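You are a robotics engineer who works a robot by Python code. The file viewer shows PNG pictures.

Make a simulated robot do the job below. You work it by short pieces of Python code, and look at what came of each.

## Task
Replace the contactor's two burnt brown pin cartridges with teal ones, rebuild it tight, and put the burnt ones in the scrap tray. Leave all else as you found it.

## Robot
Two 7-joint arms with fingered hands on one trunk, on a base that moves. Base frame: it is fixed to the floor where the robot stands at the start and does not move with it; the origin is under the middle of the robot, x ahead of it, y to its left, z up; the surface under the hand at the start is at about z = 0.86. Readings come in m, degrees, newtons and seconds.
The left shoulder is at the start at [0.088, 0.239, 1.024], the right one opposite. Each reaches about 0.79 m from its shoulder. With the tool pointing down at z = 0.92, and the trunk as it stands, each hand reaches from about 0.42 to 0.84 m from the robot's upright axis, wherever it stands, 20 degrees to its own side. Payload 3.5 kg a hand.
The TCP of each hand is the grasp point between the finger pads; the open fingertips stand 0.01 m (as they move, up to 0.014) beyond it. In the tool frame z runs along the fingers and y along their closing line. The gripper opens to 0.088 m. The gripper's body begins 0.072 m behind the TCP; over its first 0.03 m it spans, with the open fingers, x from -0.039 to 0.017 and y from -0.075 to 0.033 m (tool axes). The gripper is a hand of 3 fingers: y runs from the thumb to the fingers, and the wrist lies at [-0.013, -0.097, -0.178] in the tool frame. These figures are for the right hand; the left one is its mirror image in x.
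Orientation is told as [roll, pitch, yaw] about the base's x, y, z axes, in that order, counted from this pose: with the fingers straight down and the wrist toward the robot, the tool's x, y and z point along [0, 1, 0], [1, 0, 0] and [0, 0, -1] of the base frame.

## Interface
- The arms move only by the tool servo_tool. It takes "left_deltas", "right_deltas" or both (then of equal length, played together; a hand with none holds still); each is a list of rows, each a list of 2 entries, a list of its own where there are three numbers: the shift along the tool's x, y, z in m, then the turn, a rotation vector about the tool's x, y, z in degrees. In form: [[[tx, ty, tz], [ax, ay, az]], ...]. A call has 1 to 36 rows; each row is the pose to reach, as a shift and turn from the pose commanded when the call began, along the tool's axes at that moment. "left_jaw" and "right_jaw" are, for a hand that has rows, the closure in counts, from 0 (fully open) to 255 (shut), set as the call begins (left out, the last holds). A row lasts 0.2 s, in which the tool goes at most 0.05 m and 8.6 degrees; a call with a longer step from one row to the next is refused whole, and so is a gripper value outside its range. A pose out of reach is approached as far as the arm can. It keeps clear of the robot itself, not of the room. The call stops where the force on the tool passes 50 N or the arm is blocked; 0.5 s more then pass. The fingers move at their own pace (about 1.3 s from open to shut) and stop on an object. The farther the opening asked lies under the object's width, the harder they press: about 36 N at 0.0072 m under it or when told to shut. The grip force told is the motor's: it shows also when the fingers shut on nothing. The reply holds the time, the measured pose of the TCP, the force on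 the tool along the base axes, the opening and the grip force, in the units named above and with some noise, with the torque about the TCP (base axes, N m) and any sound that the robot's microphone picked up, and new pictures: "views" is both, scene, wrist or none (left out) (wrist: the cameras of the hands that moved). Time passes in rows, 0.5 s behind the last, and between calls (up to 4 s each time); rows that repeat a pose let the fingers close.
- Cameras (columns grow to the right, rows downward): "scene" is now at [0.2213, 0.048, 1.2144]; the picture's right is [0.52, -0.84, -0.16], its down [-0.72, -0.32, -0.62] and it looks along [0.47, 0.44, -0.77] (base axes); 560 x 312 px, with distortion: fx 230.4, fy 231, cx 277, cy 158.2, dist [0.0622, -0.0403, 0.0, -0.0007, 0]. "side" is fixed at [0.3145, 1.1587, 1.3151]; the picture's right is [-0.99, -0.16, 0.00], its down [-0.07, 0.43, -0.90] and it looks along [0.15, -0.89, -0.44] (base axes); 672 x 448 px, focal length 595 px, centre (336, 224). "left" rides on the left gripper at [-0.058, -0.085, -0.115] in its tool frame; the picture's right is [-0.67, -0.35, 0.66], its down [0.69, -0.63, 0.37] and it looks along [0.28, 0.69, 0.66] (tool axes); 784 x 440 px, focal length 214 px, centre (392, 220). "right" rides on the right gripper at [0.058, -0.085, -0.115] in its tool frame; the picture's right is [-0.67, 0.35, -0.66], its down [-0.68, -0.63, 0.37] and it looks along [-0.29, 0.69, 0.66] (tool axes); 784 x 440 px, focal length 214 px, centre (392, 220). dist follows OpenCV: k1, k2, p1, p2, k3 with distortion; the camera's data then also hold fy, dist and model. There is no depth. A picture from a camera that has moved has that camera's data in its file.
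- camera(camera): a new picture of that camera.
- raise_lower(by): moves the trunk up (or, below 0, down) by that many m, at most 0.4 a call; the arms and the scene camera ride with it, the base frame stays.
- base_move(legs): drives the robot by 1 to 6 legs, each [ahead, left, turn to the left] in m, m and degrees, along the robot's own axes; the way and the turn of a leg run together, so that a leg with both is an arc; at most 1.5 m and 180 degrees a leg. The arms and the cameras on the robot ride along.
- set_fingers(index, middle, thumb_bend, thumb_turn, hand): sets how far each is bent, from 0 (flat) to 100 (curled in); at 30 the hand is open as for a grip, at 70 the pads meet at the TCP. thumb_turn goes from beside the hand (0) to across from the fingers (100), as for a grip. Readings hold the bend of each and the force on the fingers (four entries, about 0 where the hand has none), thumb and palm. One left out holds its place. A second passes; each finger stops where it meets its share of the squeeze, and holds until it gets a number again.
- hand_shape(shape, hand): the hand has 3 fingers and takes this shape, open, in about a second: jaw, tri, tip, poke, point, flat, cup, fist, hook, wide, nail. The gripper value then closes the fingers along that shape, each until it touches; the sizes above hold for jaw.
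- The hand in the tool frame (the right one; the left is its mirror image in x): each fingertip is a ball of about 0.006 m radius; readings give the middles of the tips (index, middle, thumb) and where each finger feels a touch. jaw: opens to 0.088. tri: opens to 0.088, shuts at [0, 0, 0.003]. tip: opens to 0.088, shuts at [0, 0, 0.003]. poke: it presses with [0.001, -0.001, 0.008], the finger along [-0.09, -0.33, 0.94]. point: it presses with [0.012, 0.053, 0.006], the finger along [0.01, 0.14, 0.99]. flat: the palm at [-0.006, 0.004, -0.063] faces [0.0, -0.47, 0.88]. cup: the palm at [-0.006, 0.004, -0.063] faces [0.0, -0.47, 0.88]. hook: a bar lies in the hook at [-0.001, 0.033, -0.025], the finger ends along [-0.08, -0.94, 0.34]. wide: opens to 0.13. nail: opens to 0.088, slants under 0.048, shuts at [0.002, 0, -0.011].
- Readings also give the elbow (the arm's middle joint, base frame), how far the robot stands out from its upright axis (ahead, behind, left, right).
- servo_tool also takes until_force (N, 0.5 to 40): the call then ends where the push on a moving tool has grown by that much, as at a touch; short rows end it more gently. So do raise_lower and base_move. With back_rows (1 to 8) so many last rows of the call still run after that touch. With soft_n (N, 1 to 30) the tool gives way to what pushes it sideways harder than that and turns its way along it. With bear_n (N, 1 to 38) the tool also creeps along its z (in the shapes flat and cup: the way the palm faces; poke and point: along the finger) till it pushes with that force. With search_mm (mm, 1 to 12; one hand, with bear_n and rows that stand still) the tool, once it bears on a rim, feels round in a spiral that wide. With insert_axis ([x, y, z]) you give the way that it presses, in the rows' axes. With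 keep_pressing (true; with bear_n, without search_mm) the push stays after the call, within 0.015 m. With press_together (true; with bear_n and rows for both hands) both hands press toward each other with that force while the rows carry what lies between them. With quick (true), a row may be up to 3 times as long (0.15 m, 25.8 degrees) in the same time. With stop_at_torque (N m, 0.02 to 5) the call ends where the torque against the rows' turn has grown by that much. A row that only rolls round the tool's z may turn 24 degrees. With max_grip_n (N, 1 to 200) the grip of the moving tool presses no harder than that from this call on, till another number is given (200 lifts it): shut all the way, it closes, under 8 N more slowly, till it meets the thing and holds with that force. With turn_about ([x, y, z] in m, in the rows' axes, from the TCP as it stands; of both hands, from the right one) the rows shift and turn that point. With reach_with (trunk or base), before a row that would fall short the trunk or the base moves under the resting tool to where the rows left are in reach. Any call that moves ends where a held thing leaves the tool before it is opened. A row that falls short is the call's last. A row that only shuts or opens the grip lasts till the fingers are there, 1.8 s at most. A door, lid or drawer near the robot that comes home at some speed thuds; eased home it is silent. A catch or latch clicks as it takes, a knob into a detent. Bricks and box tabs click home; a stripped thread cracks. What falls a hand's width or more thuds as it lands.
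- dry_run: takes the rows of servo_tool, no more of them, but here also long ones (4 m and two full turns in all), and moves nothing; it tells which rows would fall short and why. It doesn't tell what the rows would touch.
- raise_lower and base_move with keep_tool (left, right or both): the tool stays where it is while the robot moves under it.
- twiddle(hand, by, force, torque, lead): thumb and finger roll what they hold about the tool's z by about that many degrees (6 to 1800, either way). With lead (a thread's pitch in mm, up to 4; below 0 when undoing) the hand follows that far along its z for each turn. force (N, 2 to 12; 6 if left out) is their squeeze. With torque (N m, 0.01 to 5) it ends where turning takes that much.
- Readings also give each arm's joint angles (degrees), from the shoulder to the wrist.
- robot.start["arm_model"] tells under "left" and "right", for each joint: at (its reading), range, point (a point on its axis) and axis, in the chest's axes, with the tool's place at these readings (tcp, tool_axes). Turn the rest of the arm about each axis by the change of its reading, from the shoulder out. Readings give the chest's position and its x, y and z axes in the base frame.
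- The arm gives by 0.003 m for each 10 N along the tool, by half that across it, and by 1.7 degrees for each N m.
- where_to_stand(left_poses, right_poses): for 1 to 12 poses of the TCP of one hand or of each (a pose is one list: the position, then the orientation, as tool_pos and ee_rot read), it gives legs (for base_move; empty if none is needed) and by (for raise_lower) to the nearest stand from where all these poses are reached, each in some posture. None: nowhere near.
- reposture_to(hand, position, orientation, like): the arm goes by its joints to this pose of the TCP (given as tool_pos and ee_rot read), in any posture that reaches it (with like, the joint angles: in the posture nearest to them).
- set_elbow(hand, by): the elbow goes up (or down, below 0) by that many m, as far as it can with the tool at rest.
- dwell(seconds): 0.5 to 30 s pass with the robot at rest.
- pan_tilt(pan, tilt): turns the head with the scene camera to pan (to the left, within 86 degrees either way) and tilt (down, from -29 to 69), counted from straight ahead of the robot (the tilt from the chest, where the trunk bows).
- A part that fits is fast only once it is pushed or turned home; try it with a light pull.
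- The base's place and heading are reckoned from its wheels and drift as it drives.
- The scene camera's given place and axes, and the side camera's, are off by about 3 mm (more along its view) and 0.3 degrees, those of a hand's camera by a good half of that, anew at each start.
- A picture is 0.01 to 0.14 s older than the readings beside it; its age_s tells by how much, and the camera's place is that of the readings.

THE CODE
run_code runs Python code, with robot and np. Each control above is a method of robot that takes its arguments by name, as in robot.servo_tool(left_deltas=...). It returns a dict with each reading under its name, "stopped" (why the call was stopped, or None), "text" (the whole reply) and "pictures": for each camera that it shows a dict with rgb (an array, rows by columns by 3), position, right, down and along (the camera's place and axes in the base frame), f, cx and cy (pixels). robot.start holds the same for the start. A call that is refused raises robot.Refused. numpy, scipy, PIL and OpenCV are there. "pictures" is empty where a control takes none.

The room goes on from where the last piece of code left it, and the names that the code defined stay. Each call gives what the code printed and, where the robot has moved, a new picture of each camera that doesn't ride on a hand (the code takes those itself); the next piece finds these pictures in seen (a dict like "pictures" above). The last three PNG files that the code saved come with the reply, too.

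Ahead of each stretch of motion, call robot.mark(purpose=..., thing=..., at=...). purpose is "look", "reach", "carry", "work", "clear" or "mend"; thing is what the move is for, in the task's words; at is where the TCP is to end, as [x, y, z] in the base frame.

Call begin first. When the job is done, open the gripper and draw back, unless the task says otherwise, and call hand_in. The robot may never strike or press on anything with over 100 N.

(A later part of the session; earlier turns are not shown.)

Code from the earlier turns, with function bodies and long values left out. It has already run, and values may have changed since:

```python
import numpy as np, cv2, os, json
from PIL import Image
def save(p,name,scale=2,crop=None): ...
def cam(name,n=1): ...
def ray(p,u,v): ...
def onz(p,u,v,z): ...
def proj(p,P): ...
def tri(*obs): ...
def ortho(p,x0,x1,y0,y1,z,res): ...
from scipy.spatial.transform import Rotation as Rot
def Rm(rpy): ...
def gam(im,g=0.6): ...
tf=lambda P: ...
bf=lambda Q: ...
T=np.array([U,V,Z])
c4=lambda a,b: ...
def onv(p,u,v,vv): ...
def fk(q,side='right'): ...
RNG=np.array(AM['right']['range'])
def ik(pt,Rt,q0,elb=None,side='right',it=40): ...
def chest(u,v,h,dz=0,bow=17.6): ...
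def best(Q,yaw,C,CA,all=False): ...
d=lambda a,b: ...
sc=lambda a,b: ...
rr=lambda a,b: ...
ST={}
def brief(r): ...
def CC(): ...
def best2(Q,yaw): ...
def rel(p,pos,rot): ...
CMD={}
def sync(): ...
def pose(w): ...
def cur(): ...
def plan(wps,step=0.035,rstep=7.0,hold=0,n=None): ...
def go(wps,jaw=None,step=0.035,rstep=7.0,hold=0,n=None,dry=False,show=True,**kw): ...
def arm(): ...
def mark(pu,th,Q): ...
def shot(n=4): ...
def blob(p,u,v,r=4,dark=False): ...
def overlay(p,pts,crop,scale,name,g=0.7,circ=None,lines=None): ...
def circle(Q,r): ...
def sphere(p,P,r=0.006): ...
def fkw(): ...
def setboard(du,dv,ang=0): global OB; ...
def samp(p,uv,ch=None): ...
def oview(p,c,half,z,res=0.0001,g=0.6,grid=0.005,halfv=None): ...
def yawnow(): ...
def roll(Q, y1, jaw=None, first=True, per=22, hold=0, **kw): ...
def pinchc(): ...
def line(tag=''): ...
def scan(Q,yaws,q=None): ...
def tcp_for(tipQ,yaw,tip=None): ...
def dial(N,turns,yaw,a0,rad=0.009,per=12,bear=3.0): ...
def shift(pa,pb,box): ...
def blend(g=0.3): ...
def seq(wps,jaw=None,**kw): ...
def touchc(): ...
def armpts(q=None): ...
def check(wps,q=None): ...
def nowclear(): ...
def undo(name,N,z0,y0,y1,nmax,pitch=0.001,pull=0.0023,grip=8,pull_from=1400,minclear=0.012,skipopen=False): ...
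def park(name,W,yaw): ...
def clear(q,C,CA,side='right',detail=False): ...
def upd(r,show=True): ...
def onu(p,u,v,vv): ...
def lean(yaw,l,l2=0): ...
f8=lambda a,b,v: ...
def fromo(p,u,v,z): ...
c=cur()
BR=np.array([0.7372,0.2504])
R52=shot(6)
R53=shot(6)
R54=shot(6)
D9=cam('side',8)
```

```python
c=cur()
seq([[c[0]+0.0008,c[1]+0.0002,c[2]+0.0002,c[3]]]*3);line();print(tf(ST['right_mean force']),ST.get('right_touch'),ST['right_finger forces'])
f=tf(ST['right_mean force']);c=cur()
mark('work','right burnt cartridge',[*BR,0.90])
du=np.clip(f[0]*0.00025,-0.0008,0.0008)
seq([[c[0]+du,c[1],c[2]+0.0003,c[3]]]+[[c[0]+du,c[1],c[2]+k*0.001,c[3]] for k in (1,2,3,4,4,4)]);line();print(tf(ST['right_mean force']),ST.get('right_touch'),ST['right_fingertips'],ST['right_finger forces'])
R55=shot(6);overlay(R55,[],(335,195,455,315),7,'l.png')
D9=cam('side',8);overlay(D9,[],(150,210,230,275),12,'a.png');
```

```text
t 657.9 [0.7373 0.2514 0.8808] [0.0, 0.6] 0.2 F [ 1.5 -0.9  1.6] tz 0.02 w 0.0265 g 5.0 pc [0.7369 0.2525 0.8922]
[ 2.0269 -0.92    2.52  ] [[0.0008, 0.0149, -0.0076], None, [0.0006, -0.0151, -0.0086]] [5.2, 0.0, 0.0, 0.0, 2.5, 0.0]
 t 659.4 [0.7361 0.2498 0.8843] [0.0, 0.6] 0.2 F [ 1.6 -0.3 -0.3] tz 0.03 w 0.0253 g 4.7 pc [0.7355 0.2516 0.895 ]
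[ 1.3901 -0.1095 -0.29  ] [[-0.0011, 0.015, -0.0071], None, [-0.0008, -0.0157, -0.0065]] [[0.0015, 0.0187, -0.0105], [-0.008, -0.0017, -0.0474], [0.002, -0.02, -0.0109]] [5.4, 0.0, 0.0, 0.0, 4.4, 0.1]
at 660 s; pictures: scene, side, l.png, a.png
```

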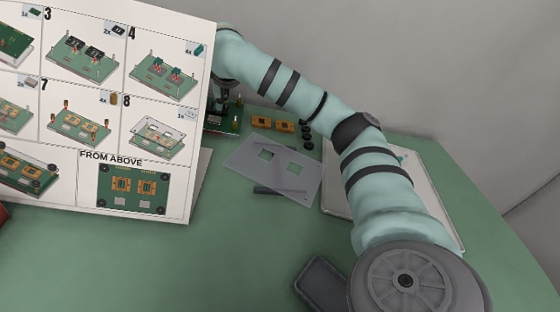

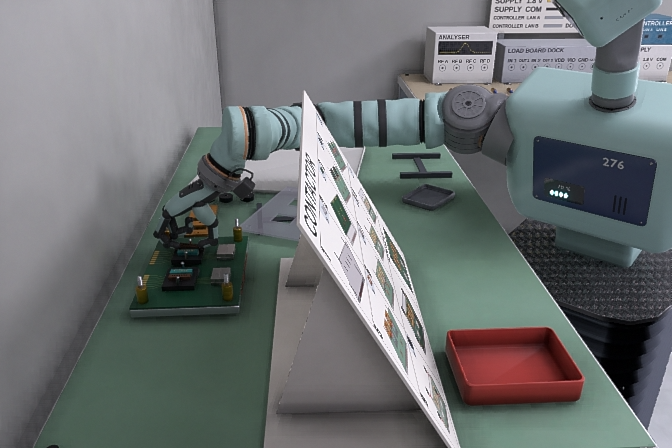

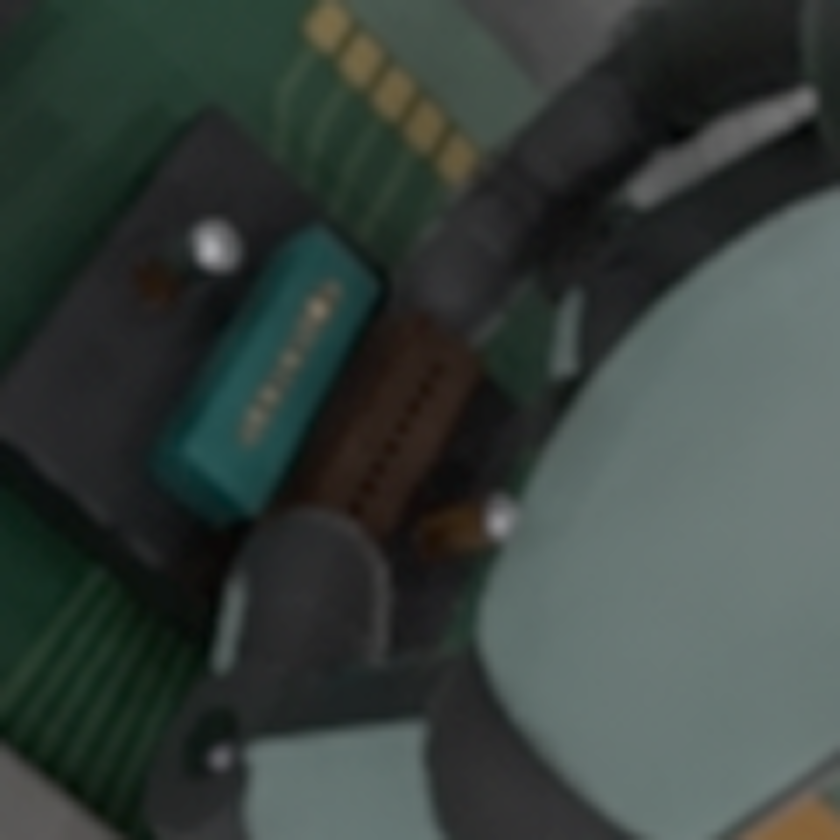

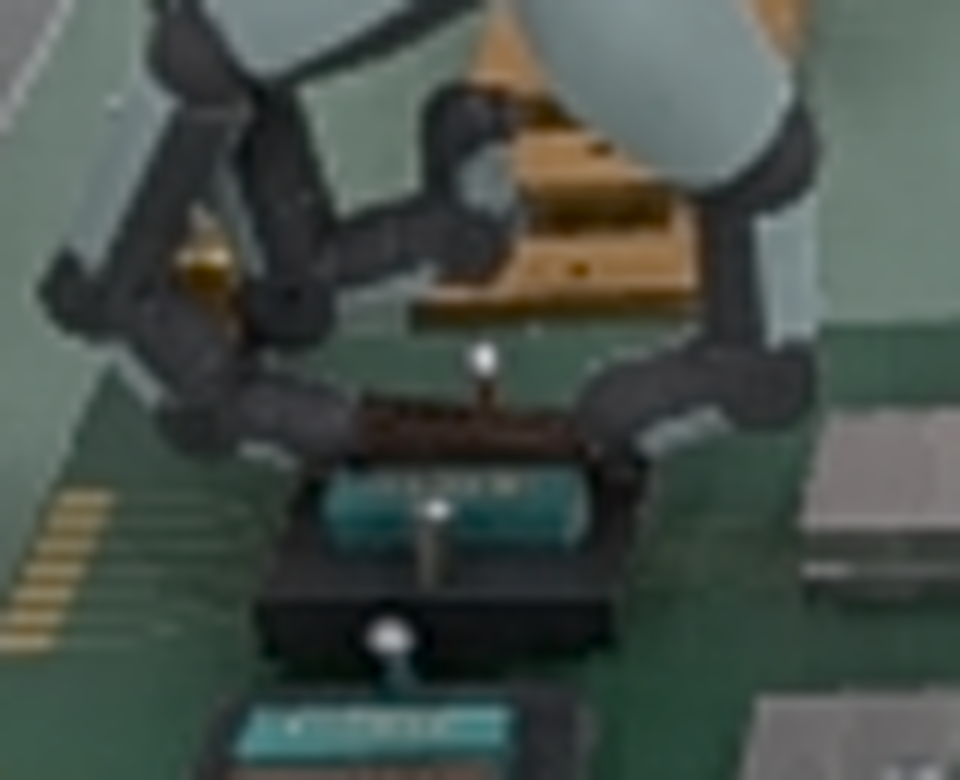

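```python
c=cur()
r=go([[c[0]+0.0003,c[1],c[2]+0.002,c[3]],[c[0]+0.0004,c[1],c[2]+0.012,c[3]]],n=12,hold=2,until_force=4);print(ST.get('right_mean force'),ST.get('right_touch'),ST['right_fingertips'],ST['right_finger forces'])
R56=shot(6);overlay(R56,[],(325,195,455,325),7,'l.png',g=0.55)
D9=cam('side',8);overlay(D9,[],(150,200,230,275),12,'a.png');
```

```text
t 662.5 uvz [0.7383 0.2515 0.8961] rot 0.0 0.6 0.2 F [ 0.   0.6 -0.7] tq [0.03, 0.02, -0.01] w 0.0249 g 5.5 ff [5.5, 0.1, 0.0, 0.1, 5.5, 0.0]
    {"right joints allow a turn about the tool's z of": [50.0, -130.0]}
    q [71.0, 75.0, -33.6, 91.6, 89.9, -118.0, 110.6] elbow [ 0.553 -0.03   0.999] clear disc 0.045 trunk -0.109
[-0.16, -0.26, 0.04] [[0.0012, 0.0147, -0.0084], None, [-0.0019, -0.0144, -0.0053]] [[0.0015, 0.0183, -0.0114], [-0.008, -0.0017, -0.0474], [0.0013, -0.0196, -0.0113]] [5.5, 0.1, 0.0, 0.1, 5.5, 0.0]
at 663 s; pictures: scene, side, l.png, a.png
```

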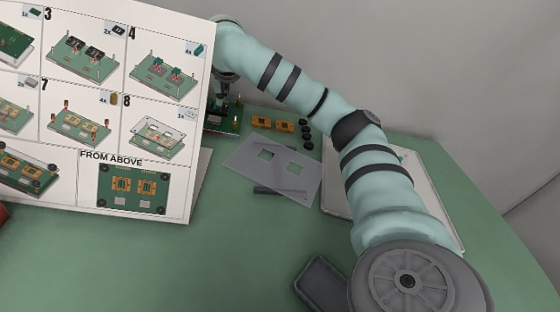

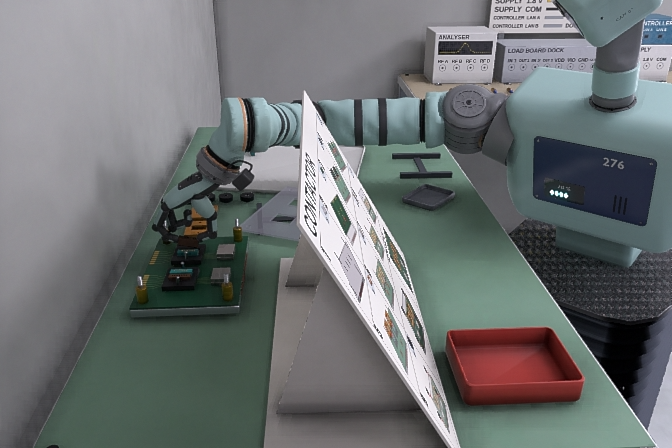

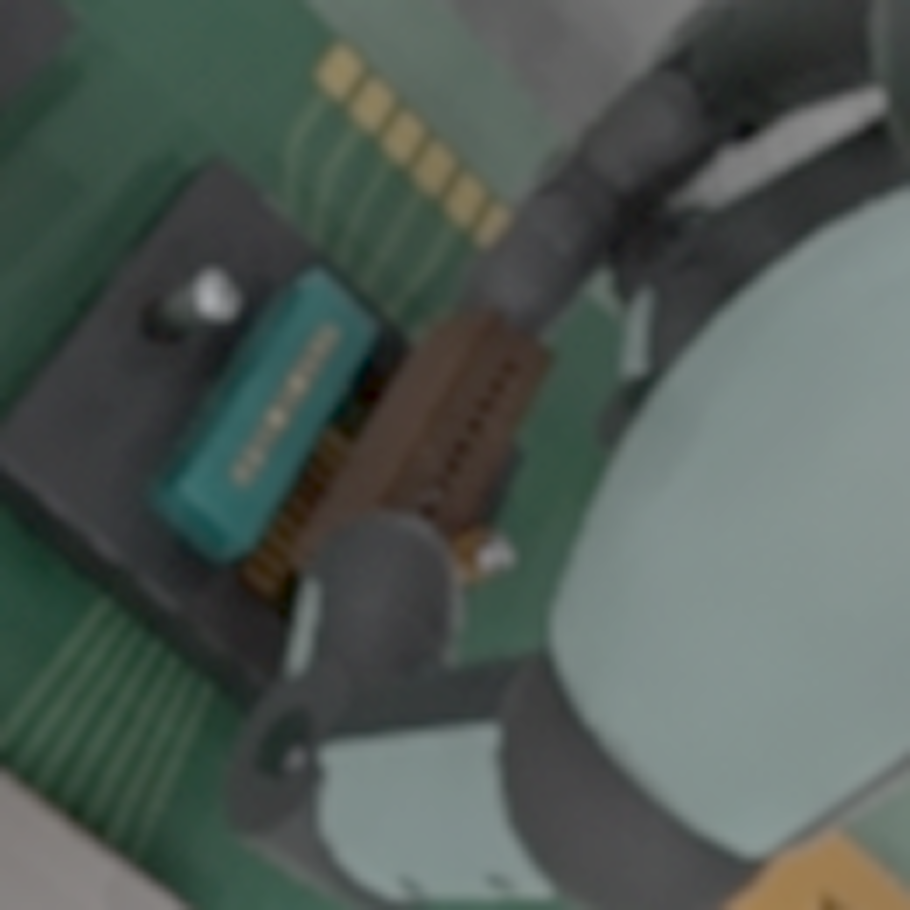

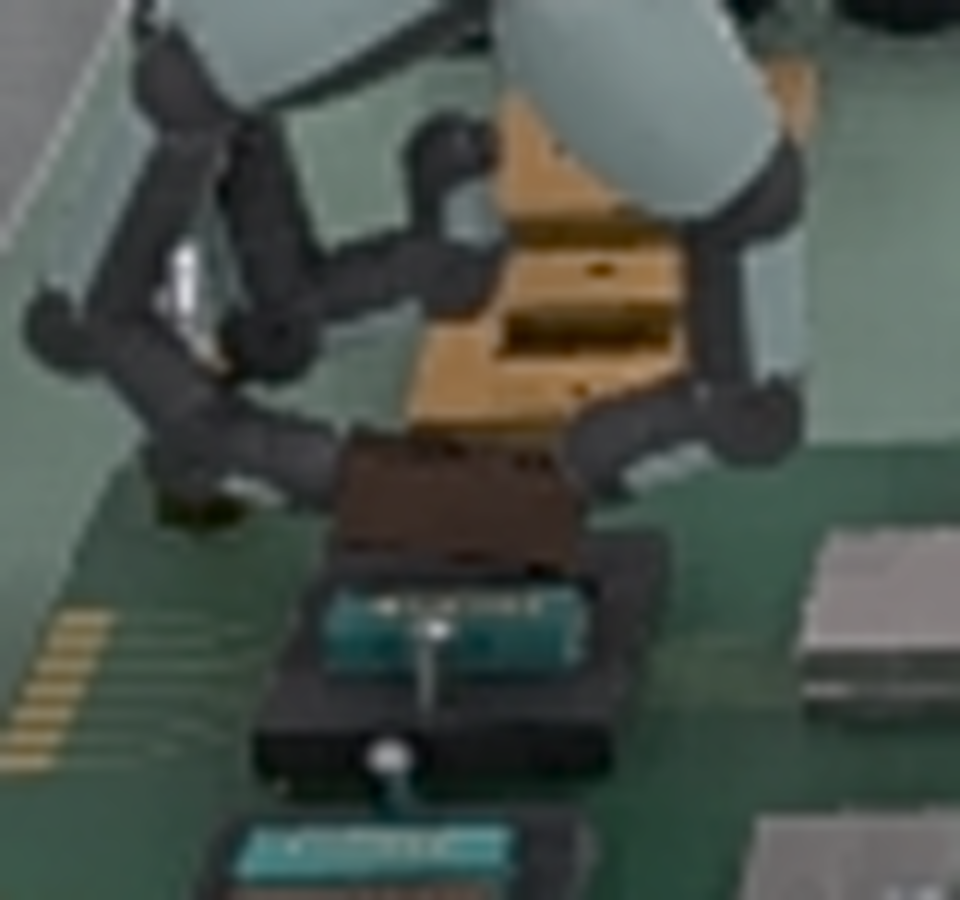

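```python
print(ST.keys())
print(cur())
```

```text
dict_keys(['stopped', 'text', 't', 'left_tool_pos', 'left_ee_rot', 'left_ft_force', 'left_wrist_torque', 'left_gripper_width', 'left_grip_force', 'left_shape', 'left_bend', 'left_finger forces', 'left_fingertips', 'left_joint angles', 'left_elbow', 'right_tool_pos', 'right_ee_rot', 'right_ft_force', 'right_wrist_torque', 'right_gripper_width', 'right_grip_force', 'right_shape', 'right_bend', 'right_finger forces', 'right_fingertips', 'right_joint angles', 'right_elbow', 'trunk travel left (down, up)', 'robot x, y, heading', 'stands out', 'chest position', 'chest axes', 'head pan, tilt', "right joints allow a turn about the tool's z of", 'left_mean force', 'fingers rolled', 'strokes', 'stopped in row 7 (right hand)', 'stopped in row 3 (right hand)', 'stopped in row 6 (right hand)', 'stopped in row 9 (right hand)', 'stopped in row 12 (right hand)', 'stopped in row 13 (right hand)', 'right_mean force', 'right_touch'])
[0.7382 0.2514 0.8972 0.15  ]
at 663 s; pictures: none, as the robot has not moved
```

```python
pS=cam('side',3);pC=cam('scene',3);pR=shot(4)
save(pS,'a.png',2);save(pC,'b.png',2);save(pR,'c.png',2)
line();arm()
```

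```text
 t 662.5 [0.7383 0.2515 0.8961] [0.0, 0.6] 0.2 F [ 0.   0.6 -0.7] tz -0.01 w 0.0249 g 5.5 pc [0.7378 0.2529 0.9075]
    q [71.0, 75.0, -33.6, 91.6, 89.9, -118.0, 110.6] elbow [ 0.553 -0.03   0.999] clear disc 0.045 trunk -0.109
at 663 s; pictures: a.png, b.png, c.png
```

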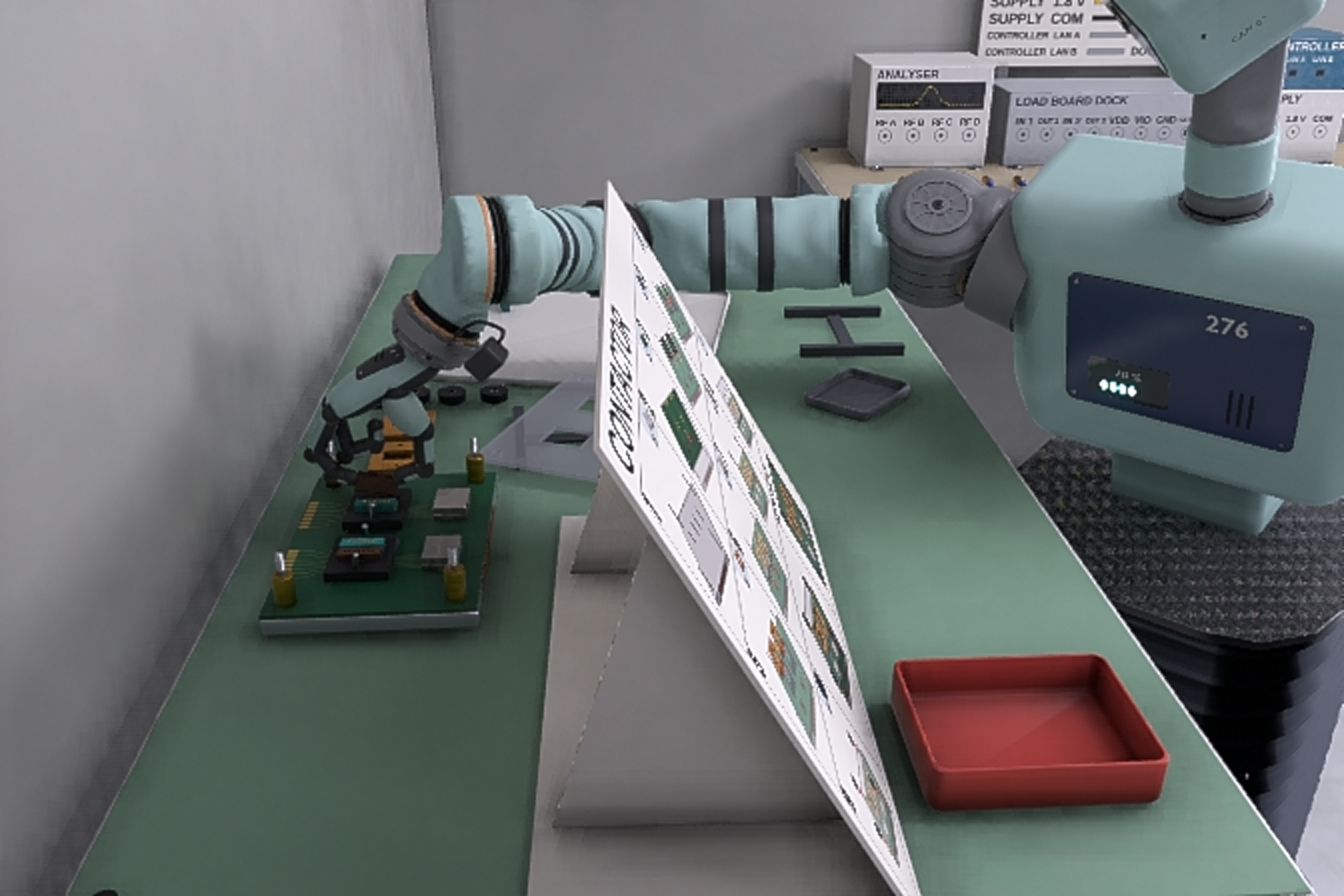

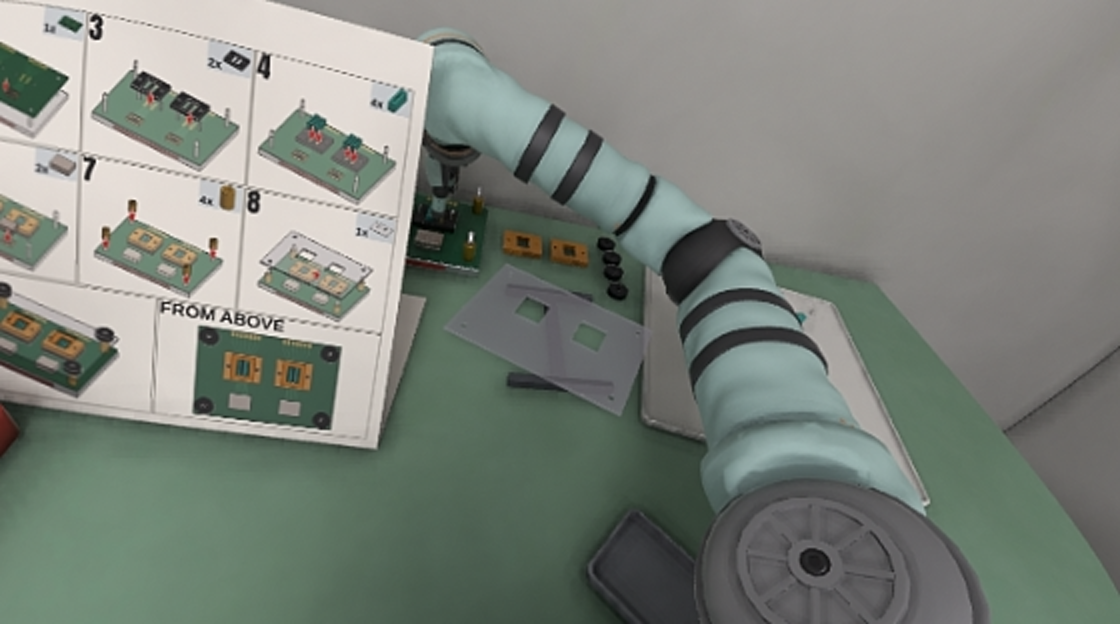

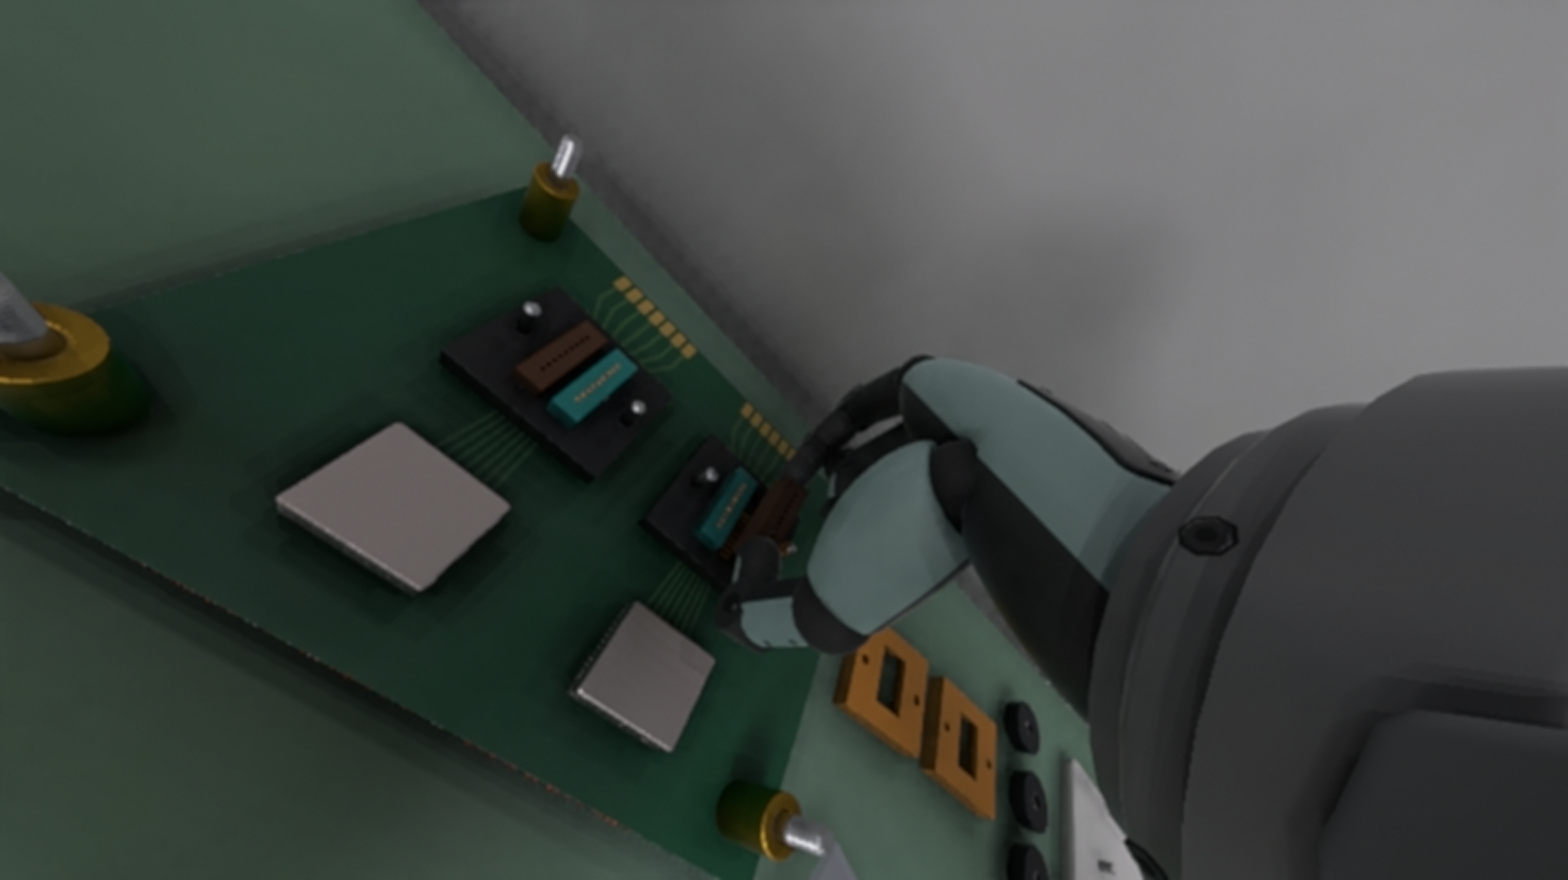

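```python
def trace(wps,q=None,every=2):
    rows,_,_=plan(wps);C,CA=CC();q=np.array(ST['right_joint angles'] if q is None else q)
    for i,(d,a) in enumerate(rows):
        q,e=ik(CA.T@(CMD['p']+CMD['R']@d-C),CA.T@CMD['R']@Rot.from_rotvec(a,degrees=True).as_matrix(),q)
        dd=clear(q,C,CA,detail=True);k=min(dd,key=dd.get);P=tf(C+fk(q,'right')[2]@CA.T)
        if i%every==0 or i==len(rows)-1: print(i,tf(CMD['p']+CMD['R']@d).round(3),q.round(),'elb',P[3].round(3),k,round(dd[k],3),round(e,3))
    print(robot.dry_run(right_deltas=rows[:36])['text'][:600])
    return q
print(robot.start['arm_model']['right'])
```

```text
{'at': [84.08, 87.85, -28.39, 102.6, 119.12, -111.32, 72.06], 'range': [[-66.0, 170.0], [-23.0, 147.0], [-147.0, 147.0], [2.0, 144.0], [-164.0, 164.0], [-164.0, 164.0], [-172.0, 172.0]], 'point': [[0.0366, -0.1733, 0.0004], [0.0564, -0.2354, 0.0175], [0.0861, -0.3177, 0.0399], [0.1708, -0.4985, 0.1135], [0.2246, -0.4682, 0.1869], [0.3121, -0.3546, 0.3181], [0.357, -0.3546, 0.2864]], 'axis': [[-0.0008, -0.9554, 0.2953], [-0.1002, -0.2937, -0.9506], [0.3287, -0.9116, 0.247], [-0.7785, -0.1135, 0.6173], [0.4501, 0.5845, 0.6751], [0.8841, -0.2676, 0.3832], [0.8162, 0.0003, -0.5777]], 'slides': [False, False, False, False, False, False, False], 'tcp': [0.4585, -0.3418, 0.1782], 'tool_axes': [[0.0004, 1.0, 0.0011], [0.9526, -0.0008, 0.3042], [0.3042, 0.0009, -0.9526]]}
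at 663 s; pictures: none, as the robot has not moved
```

```python
for W in ([[0.738,0.2513,0.935,0],[0.69,0.17,0.96,8],[0.55,0.14,0.98,20],[0.42,0.19,1.0,30],[0.33,0.32,0.99,30],[0.315,0.50,0.95,25],[0.315,0.546,0.90,25]],
          [[0.738,0.2513,0.935,0],[0.69,0.17,0.97,15],[0.55,0.14,1.02,35],[0.42,0.19,1.05,55],[0.33,0.32,1.03,65],[0.315,0.50,0.96,70],[0.315,0.546,0.90,70]]):
    trace(W);print()
```

```text
0 [0.738 0.251 0.917] [  74.   75.  -34.   90.   91. -120.  111.] elb [ 0.556 -0.021  1.007] disc 0.038 0.0
2 [0.735 0.245 0.942] [  76.   77.  -33.   91.   95. -123.  111.] elb [ 0.556 -0.025  1.02 ] disc 0.031 0.0
4 [0.711 0.195 0.954] [  66.   89.  -26.  102.  101. -117.  107.] elb [ 0.54  -0.089  1.043] disc 0.043 0.0
6 [0.673 0.162 0.964] [  54.  104.  -19.  113.  106. -104.  102.] elb [ 0.507 -0.14   1.089] cam 0.026 0.0
8 [0.614 0.147 0.972] [ 50. 125. -22. 125. 110. -80.  96.] elb [ 0.442 -0.165  1.174] cam 0.052 0.0
10 [0.548 0.14  0.98 ] [ 59. 135. -26. 137. 116. -74.  94.] elb [ 0.397 -0.182  1.201] upper 0.084 0.0
12 [0.483 0.155 0.992] [ 59. 139. -15. 141. 124. -74.  96.] elb [ 0.375 -0.182  1.215] knuck 0.065 0.028
14 [0.423 0.188 1.   ] [ 46. 143.   9. 141. 132. -73. 103.] elb [ 0.366 -0.152  1.243] knuck 0.044 0.04
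16 [0.375 0.233 0.998] [ 17. 144.  44. 141. 134. -81. 122.] elb [ 0.394 -0.084  1.26 ] knuck 0.072 0.002
18 [0.338 0.293 0.993] [ -21.  144.   81.  132.  132. -102.  143.] elb [ 0.456 -0.012  1.223] upper 0.084 0.045
20 [0.325 0.353 0.986] [ -34.  144.   90.  123.  129. -110.  150.] elb [0.477 0.004 1.198] knuck 0.062 0.123
22 [0.319 0.415 0.976] [ -38.  144.   90.  115.  126. -111.  153.] elb [0.485 0.008 1.186] knuck 0.023 0.205
24 [0.316 0.469 0.962] [ -42.  144.   90.  109.  123. -112.  156.] elb [0.491 0.012 1.176] knuck -0.01 0.278
26 [0.315 0.509 0.945] [ -45.  144.   90.  105.  120. -113.  158.] elb [0.496 0.014 1.166] palm -0.008 0.333
28 [0.315 0.536 0.915] [ -50.  144.   90.  104.  116. -113.  161.] elb [0.502 0.016 1.154] palm -0.026 0.375
29 [0.315 0.546 0.9  ] [ -52.  144.   90.  104.  115. -114.  163.] elb [0.505 0.017 1.148] palm -0.029 0.393
right hand would fall short: row 19, 20, 21, 22, 23, 24, 25, 26, 27, 28, 29, 30 (row 19: joint 2 at its end (1 is at the shoulder); short by 0.017 m and 0.0 degrees; another posture of the arm reaches the last pose; with reach_with the robot looks for a place from which the rows are in reach)
right fingertips at the last pose, as now bent (base frame): [[0.199, 0.613, 0.913], [0.189, 0.593, 0.95], [0.169, 0.589, 0.913]]

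0 [0.738 0.251 0.916] [  74.   75.  -34.   90.   91. -120.  111.] elb [ 0.556 -0.021  1.007] disc 0.039 0.0
2 [0.735 0.245 0.944] [  76.   76.  -33.   91.   95. -123.  110.] elb [ 0.556 -0.025  1.02 ] disc 0.032 0.0
4 [0.713 0.198 0.96 ] [  66.   89.  -25.  101.  101. -115.  101.] elb [ 0.54  -0.089  1.042] cam 0.042 0.0
6 [0.677 0.164 0.976] [ 49. 106. -14. 110. 108. -97.  89.] elb [ 0.501 -0.145  1.096] cam 0.035 0.0
8 [0.623 0.148 0.997] [ 52. 128. -24. 120. 116. -72.  75.] elb [ 0.429 -0.169  1.184] cam 0.072 0.0
10 [0.56  0.14  1.017] [ 64. 137. -30. 130. 125. -68.  67.] elb [ 0.383 -0.192  1.2  ] palm 0.083 0.0
12 [0.496 0.15  1.035] [ 70. 140. -25. 136. 135. -70.  63.] elb [ 0.366 -0.204  1.198] knuck 0.066 0.0
14 [0.434 0.181 1.049] [ 64. 136.  -7. 138. 143. -73.  65.] elb [ 0.379 -0.191  1.204] knuck 0.067 0.0
16 [0.385 0.222 1.047] [ 45. 140.  16. 137. 144. -65.  68.] elb [ 0.376 -0.153  1.237] upper 0.082 0.0
18 [0.344 0.281 1.038] [ 17. 144.  44. 132. 137. -62.  78.] elb [ 0.394 -0.084  1.26 ] upper 0.08 0.001
20 [0.327 0.339 1.026] [-16. 144.  75. 124. 124. -73.  90.] elb [ 0.449 -0.018  1.229] upper 0.083 0.025
22 [0.32  0.4   1.008] [-35. 144.  89. 116. 116. -79.  94.] elb [0.48  0.006 1.193] upper 0.088 0.098
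24 [0.316 0.455 0.986] [-41. 144.  90. 110. 109. -77.  93.] elb [0.49  0.011 1.177] knuck 0.052 0.172
26 [0.315 0.498 0.962] [-46. 144.  90. 106. 103. -76.  94.] elb [0.497 0.014 1.165] knuck 0.011 0.231
28 [0.315 0.526 0.932] [-50. 144.  90. 105.  98. -75.  96.] elb [0.503 0.017 1.152] knuck -0.013 0.275
30 [0.315 0.546 0.9  ] [-55. 144.  90. 104.  92. -75.  99.] elb [0.509 0.018 1.14 ] palm -0.025 0.309
every row is in reach
right fingertips at the last pose, as now bent (base frame): [[0.186, 0.619, 0.913], [0.194, 0.598, 0.95], [0.182, 0.581, 0.913]]
at 663 s; pictures: scene, side
```

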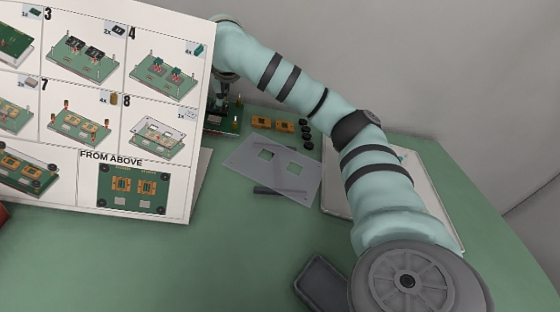

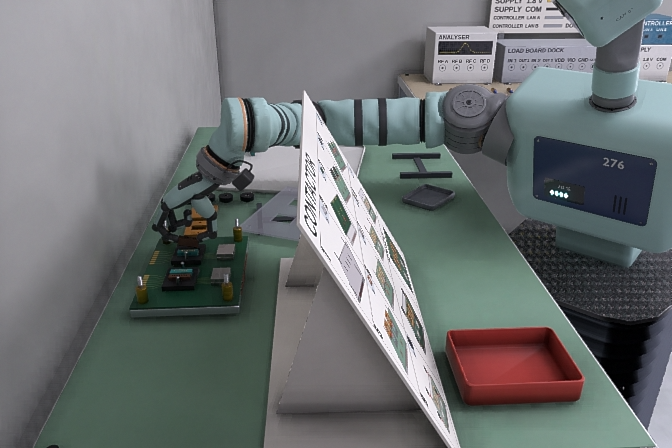

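```python
from scipy.optimize import least_squares
def family(w,q0,n=60,seed=0):
    C,CA=CC();p1,R1=pose(w);pt=CA.T@(p1-C);Rt=CA.T@R1;rng=np.random.default_rng(seed);out=[]
    for i in range(n):
        qi=np.clip(np.array(q0)+rng.normal(0,1,7)*[50,30,50,10,30,30,30],RNG[:,0]+2,RNG[:,1]-2)
        def f(q):
            p,R,_,_=fk(q,'right');return np.r_[pt-p,0.3*Rot.from_matrix(Rt@R.T).as_rotvec(),1e-6*(q-qi)]
        s=least_squares(f,qi,bounds=(RNG[:,0]+1,RNG[:,1]-1),max_nfev=40)
        if np.linalg.norm(s.fun[:6])<1e-3:
            dd=clear(s.x,C,CA,detail=True);k=min(dd,key=dd.get);P=tf(C+fk(s.x,'right')[2]@CA.T);out.append((P[3][2],s.x.round(),P[3].round(3),k,round(dd[k],3)))
    out.sort(key=lambda a:a[0]);return out
for w in ([0.315,0.546,0.90,70],[0.33,0.35,1.02,65]):
    o=family(w,[100,130,-30,90,130,-80,60],n=30);print(w)
    for a in o: print('  ',*a[1:])
```

```text
[0.315, 0.546, 0.9, 70]
   [  99.   26.  -55.   94.   86. -108.   94.] [0.463 0.233 0.996] upper -0.024
   [  99.   27.  -56.   95.   86. -107.   94.] [0.464 0.233 1.   ] upper -0.022
   [ 100.   27.  -57.   95.   87. -106.   94.] [0.465 0.232 1.004] upper -0.021
   [ 103.   29.  -61.   95.   88. -102.   94.] [0.468 0.23  1.019] upper -0.016
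   [ 104.   30.  -63.   95.   88. -100.   94.] [0.469 0.229 1.027] upper -0.013
   [105.  30. -64.  95.  88. -99.  94.] [0.47  0.228 1.032] upper -0.011
   [106.  31. -66.  95.  89. -97.  94.] [0.47  0.227 1.039] upper -0.008
   [107.  31. -67.  95.  89. -97.  94.] [0.471 0.227 1.042] upper -0.007
   [108.  31. -68.  95.  89. -95.  94.] [0.471 0.226 1.046] upper -0.005
   [109.  32. -69.  95.  89. -94.  94.] [0.471 0.226 1.051] upper -0.002
   [109.  32. -69.  95.  89. -94.  94.] [0.471 0.226 1.052] upper -0.002
   [110.  32. -70.  95.  90. -93.  94.] [0.471 0.225 1.055] upper -0.0
   [110.  32. -71.  95.  90. -92.  94.] [0.471 0.225 1.059] upper 0.002
   [111.  32. -72.  95.  90. -92.  94.] [0.471 0.225 1.062] upper 0.003
   [111.  33. -72.  95.  90. -91.  94.] [0.47  0.224 1.065] upper 0.005
   [112.  33. -74.  95.  90. -90.  94.] [0.47  0.224 1.07 ] upper 0.007
   [115.  34. -77.  95.  91. -86.  94.] [0.469 0.223 1.082] upper 0.015
   [116.  34. -78.  95.  91. -85.  94.] [0.468 0.222 1.086] upper 0.017
   [118.  34. -81.  95.  92. -82.  94.] [0.465 0.221 1.099] upper 0.026
   [121.  35. -85.  95.  93. -79.  94.] [0.462 0.22  1.112] upper 0.035
   [126.  35. -91.  95.  94. -72.  94.] [0.453 0.218 1.134] upper 0.053
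   [129.  35. -95.  95.  95. -68.  93.] [0.446 0.218 1.148] upper 0.066
   [ 133.   34. -100.   95.   96.  -64.   93.] [0.437 0.217 1.164] upper 0.082
   [ 140.   32. -109.   95.   99.  -55.   91.] [0.416 0.216 1.191] knuck 0.092
   [ 154.   24. -129.   94.  109.  -33.   84.] [0.348 0.219 1.239] knuck 0.092
[0.33, 0.35, 1.02, 65]
   [ 109.   55.  -43.  130.  130. -131.  126.] [0.531 0.119 1.096] fore 0.065
   [ 111.   57.  -46.  130.  128. -126.  123.] [0.531 0.111 1.107] fore 0.073
   [ 112.   57.  -47.  130.  128. -125.  123.] [0.531 0.109 1.109] fore 0.075
   [ 112.   58.  -48.  131.  127. -124.  122.] [0.53  0.107 1.113] fore 0.078
   [ 115.   60.  -50.  131.  126. -120.  120.] [0.529 0.1   1.123] fore 0.084
   [ 115.   60.  -51.  131.  126. -119.  120.] [0.529 0.099 1.125] fore 0.086
   [ 116.   61.  -52.  131.  125. -118.  119.] [0.528 0.096 1.129] fore 0.089
   [ 117.   61.  -53.  131.  125. -116.  118.] [0.528 0.094 1.132] fore 0.091
   [ 117.   61.  -54.  131.  125. -116.  118.] [0.528 0.093 1.134] fore 0.092
   [ 118.   62.  -55.  131.  125. -115.  117.] [0.527 0.091 1.137] fore 0.095
   [ 120.   63.  -57.  131.  124. -112.  116.] [0.525 0.087 1.143] fore 0.099
   [ 121.   63.  -58.  131.  124. -111.  116.] [0.525 0.085 1.146] fore 0.102
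   [ 125.   65.  -63.  131.  122. -105.  113.] [0.52  0.074 1.163] upper 0.104
   [ 127.   66.  -66.  131.  121. -103.  112.] [0.517 0.07  1.17 ] upper 0.105
   [ 128.   66.  -67.  131.  121. -102.  111.] [0.516 0.068 1.173] upper 0.105
   [ 129.   66.  -67.  131.  121. -102.  111.] [0.516 0.068 1.173] upper 0.105
   [132.  67. -71. 131. 120. -98. 110.] [0.511 0.061 1.185] upper 0.107
   [134.  67. -74. 131. 120. -96. 109.] [0.508 0.058 1.19 ] upper 0.107
   [137.  68. -77. 131. 119. -93. 107.] [0.504 0.054 1.199] upper 0.108
   [141.  68. -81. 131. 119. -90. 106.] [0.498 0.048 1.208] upper 0.109
   [144.  69. -86. 131. 118. -86. 105.] [0.491 0.043 1.218] upper 0.11
   [146.  69. -88. 131. 118. -84. 104.] [0.488 0.04  1.224] upper 0.111
   [ 162.   67. -106.  131.  117.  -71.   98.] [0.454 0.023 1.262] upper 0.114
at 663 s; pictures: none, as the robot has not moved
```

```python
mark('carry','burnt brown cartridge to the scrap tray',[0.315,0.546,0.89])
W=[[0.738,0.2513,0.932,0],[0.695,0.165,0.97,15],[0.55,0.135,1.02,35],[0.42,0.185,1.05,55],[0.335,0.32,1.035,66]]
r=go(W,jaw=255,max_grip_n=5,step=0.033)
line();print(ST.get('right_touch'))
R50=shot(2);save(R50,'c.png',1.5)
```

```text
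t 668.2 uvz [0.335  0.3209 1.0382] rot 0.4 0.3 66.0 F [-0.9 -0.1 -0.5] tq [0.04, 0.0, 0.02] w 0.0237 g 5.3 ff [3.9, 0.0, 0.1, 0.0, 4.0, 0.0]
    {"right joints allow a turn about the tool's z of": [10.0, -80.0]}
    q [1.3, 146.5, 58.3, 125.8, 132.3, -64.8, 80.3] elbow [ 0.414 -0.038  1.259] clear upper 0.081 trunk -0.109
 t 668.2 [0.335  0.3209 1.0382] [0.4, 0.3] 66.0 F [-0.9 -0.1 -0.5] tz 0.02 w 0.0237 g 5.3 pc [0.3333 0.3213 1.0491]
[[0.0017, 0.0142, -0.0096], None, [0.0003, -0.016, -0.0058]]
at 668 s; pictures: scene, side, c.png
```

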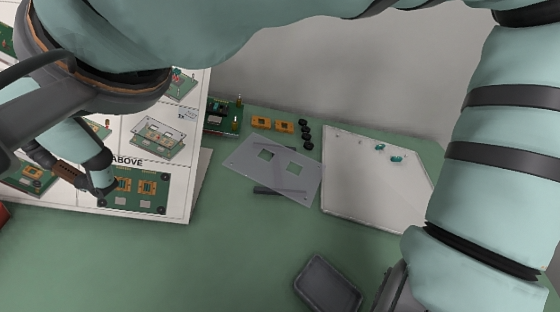

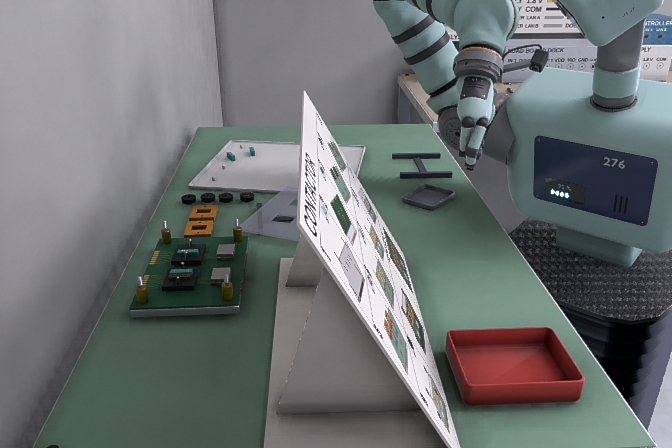

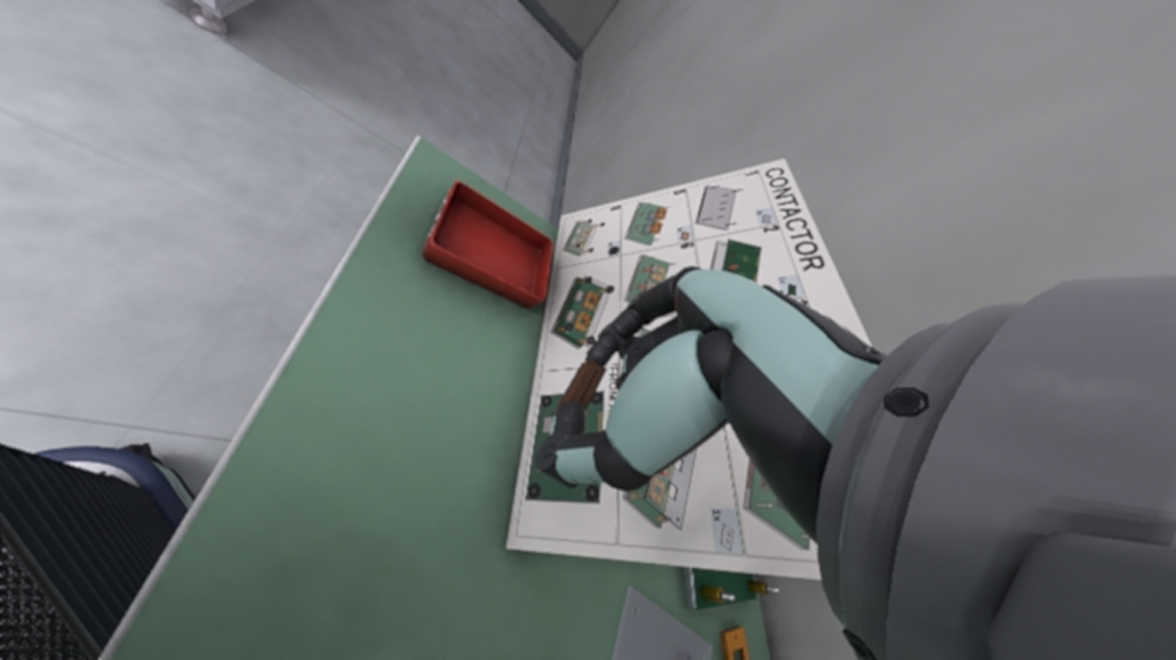

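```python
for px in [(460,181),(423,256),(540,308),(556,241)]:
    print(tf(onz(R50,px[0]/1.5,px[1]/1.5,0.888)).round(3))
W=[[0.325,0.45,0.99,70],[0.32,0.535,0.93,70],[0.32,0.546,0.895,70]]
trace(W,every=1)
```

```text
[0.273 0.584 0.888]
[0.268 0.468 0.888]
[0.394 0.473 0.888]
[0.402 0.585 0.888]
0 [0.333 0.339 1.031] [-14. 144.  72. 123. 126. -71.  86.] elb [ 0.444 -0.022  1.233] upper 0.083 0.02
1 [0.331 0.363 1.025] [-26. 144.  82. 119. 121. -76.  89.] elb [ 0.464 -0.005  1.213] upper 0.085 0.042
2 [0.329 0.391 1.015] [-34. 144.  88. 116. 117. -78.  90.] elb [0.477 0.004 1.196] upper 0.087 0.077
3 [0.327 0.421 1.003] [-38. 144.  90. 112. 113. -78.  90.] elb [0.484 0.009 1.185] knuck 0.078 0.118
4 [0.325 0.451 0.989] [-42. 144.  90. 109. 110. -77.  90.] elb [0.489 0.011 1.177] knuck 0.052 0.159
5 [0.323 0.483 0.973] [-45. 144.  90. 106. 106. -76.  91.] elb [0.494 0.014 1.169] knuck 0.023 0.204
6 [0.321 0.512 0.955] [-48. 144.  90. 104. 102. -75.  93.] elb [0.498 0.015 1.161] knuck -0.006 0.247
7 [0.32  0.532 0.935] [-51. 144.  90. 103.  98. -75.  94.] elb [0.502 0.017 1.153] knuck -0.015 0.277
8 [0.32  0.541 0.914] [-53. 144.  90. 103.  95. -75.  96.] elb [0.506 0.018 1.145] palm -0.022 0.295
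9 [0.32  0.546 0.895] [-56. 144.  90. 104.  91. -75.  98.] elb [0.509 0.018 1.137] palm -0.026 0.307
right hand would fall short: row 2, 3, 4, 5, 6, 7, 8, 9, 10 (row 2: joint 2 at its end (1 is at the shoulder); short by 0.015 m and 1.0 degrees; another posture of the arm reaches the last pose; with reach_with the robot looks for a place from which the rows are in reach)
right fingertips at the last pose, as now bent (base frame): [[0.191, 0.62, 0.908], [0.199, 0.599, 0.945], [0.186, 0.583, 0.908]]
at 668 s; pictures: scene, side
```

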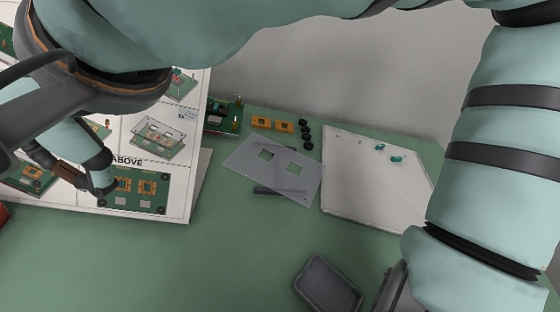

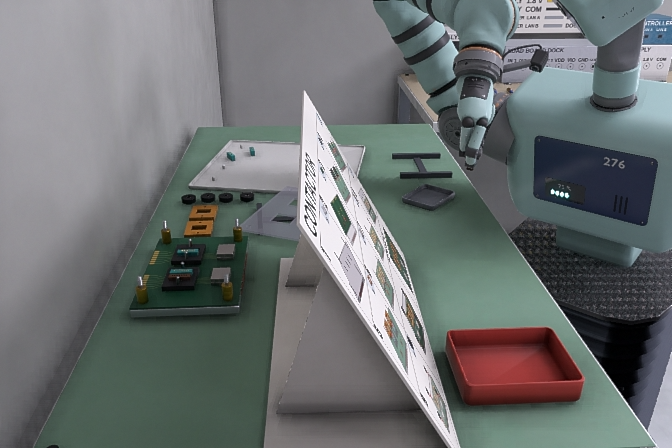

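```python
pS=seen['side']
for a,b in [((460,181),(583,379)),((423,256),(551,328)),((540,308),(446,331)),((556,241),(464,385))]:
    P,e=tri((R50,a[0]/1.5,a[1]/1.5),(pS,*b));print(tf(P).round(3),e)
def jtrace(q0,q1,n=16,show=True):
    C,CA=CC();worst=1
    for t in np.linspace(0,1,n+1):
        q=np.array(q0)*(1-t)+np.array(q1)*t;p,R,pts,_=fk(q,'right');dd=clear(q,C,CA,detail=True);k=min(dd,key=dd.get);P=tf(C+pts@CA.T);worst=min(worst,dd[k])
        if show: print(round(t,2),'tcp',tf(C+CA@p).round(3),'z',(T@CA@R)[:,2].round(2),'elb',P[3].round(3),'wr',P[5].round(3),k,round(dd[k],3))
    return worst
q0=ST['right_joint angles']
o=family([0.32,0.53,0.95,70],[140,35,-105,95,100,-55,90],n=30)
for a in o: print('  ',*a[1:],round(jtrace(q0,a[1],show=False),3))
```

```text
[0.272 0.581 0.891] [array([-0.3, -0.4]), array([-0.7, -0. ])]
[0.266 0.475 0.88 ] [array([-1.7, -1.7]), array([-2.6, -0.1])]
[0.395 0.477 0.883] [array([-0.6, -0.5]), array([-1. , -0.4])]
[0.4   0.582 0.891] [array([-0.3, -0.3]), array([-0.7, -0.2])]
   [ 102.   29.  -51.   96.   94. -115.   96.] [0.468 0.229 1.021] upper -0.015 -0.037
   [ 102.   29.  -51.   96.   94. -115.   96.] [0.468 0.229 1.022] upper -0.015 -0.037
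   [ 104.   30.  -53.   96.   95. -113.   96.] [0.471 0.226 1.029] upper -0.012 -0.037
   [ 109.   33.  -60.   97.   96. -105.   95.] [0.475 0.219 1.058] upper 0.001 -0.034
   [ 109.   33.  -60.   97.   96. -105.   95.] [0.475 0.219 1.058] upper 0.001 -0.034
   [112.  35. -65.  97.  97. -99.  95.] [0.476 0.214 1.078] upper 0.011 -0.032
   [115.  36. -69.  97.  98. -96.  94.] [0.476 0.211 1.091] upper 0.019 -0.033
   [117.  37. -72.  97.  98. -93.  94.] [0.474 0.209 1.103] upper 0.026 -0.033
   [119.  38. -74.  97.  99. -90.  93.] [0.473 0.207 1.112] upper 0.032 -0.033
   [120.  38. -75.  97.  99. -89.  93.] [0.472 0.206 1.115] upper 0.034 -0.034
   [121.  38. -76.  97.  99. -88.  93.] [0.472 0.205 1.118] upper 0.036 -0.031
   [127.  39. -84.  97. 100. -80.  92.] [0.464 0.2   1.145] upper 0.057 -0.03
   [128.  39. -85.  97. 101. -79.  92.] [0.462 0.199 1.15 ] upper 0.061 -0.03
   [130.  39. -89.  97. 101. -76.  91.] [0.457 0.197 1.162] upper 0.071 -0.029
   [131.  39. -89.  97. 101. -75.  91.] [0.456 0.197 1.163] upper 0.072 -0.029
   [132.  39. -91.  97. 102. -74.  91.] [0.454 0.196 1.168] upper 0.076 -0.028
   [138.  39. -98.  97. 104. -66.  89.] [0.439 0.192 1.192] fore 0.101 -0.029
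   [138.  39. -98.  97. 104. -66.  89.] [0.439 0.192 1.192] fore 0.101 -0.029
   [ 139.   39. -101.   97.  104.  -64.   89.] [0.435 0.192 1.199] fore 0.108 -0.029
   [ 139.   39. -101.   97.  104.  -64.   88.] [0.434 0.192 1.199] fore 0.108 -0.029
   [ 141.   38. -102.   97.  105.  -63.   88.] [0.431 0.191 1.203] upper 0.109 -0.027
   [ 141.   38. -103.   97.  105.  -62.   88.] [0.429 0.191 1.206] upper 0.109 -0.028
   [ 141.   38. -103.   97.  105.  -62.   88.] [0.429 0.191 1.206] upper 0.109 -0.028
   [ 141.   38. -103.   97.  105.  -62.   88.] [0.429 0.191 1.206] upper 0.109 -0.028
   [ 142.   38. -104.   97.  105.  -61.   88.] [0.427 0.19  1.208] upper 0.11 -0.027
   [ 142.   38. -104.   97.  105.  -60.   87.] [0.426 0.19  1.21 ] upper 0.11 -0.027
   [ 143.   38. -105.   97.  106.  -60.   87.] [0.423 0.19  1.212] upper 0.11 -0.027
   [ 148.   36. -112.   97.  109.  -53.   85.] [0.404 0.188 1.231] upper 0.111 -0.024
   [ 159.   30. -127.   96.  118.  -37.   76.] [0.353 0.188 1.264] knuck 0.112 -0.014
   [ 163.   26. -134.   96.  127.  -30.   69.] [0.325 0.189 1.274] knuck 0.112 -0.013
at 668 s; pictures: none, as the robot has not moved
```

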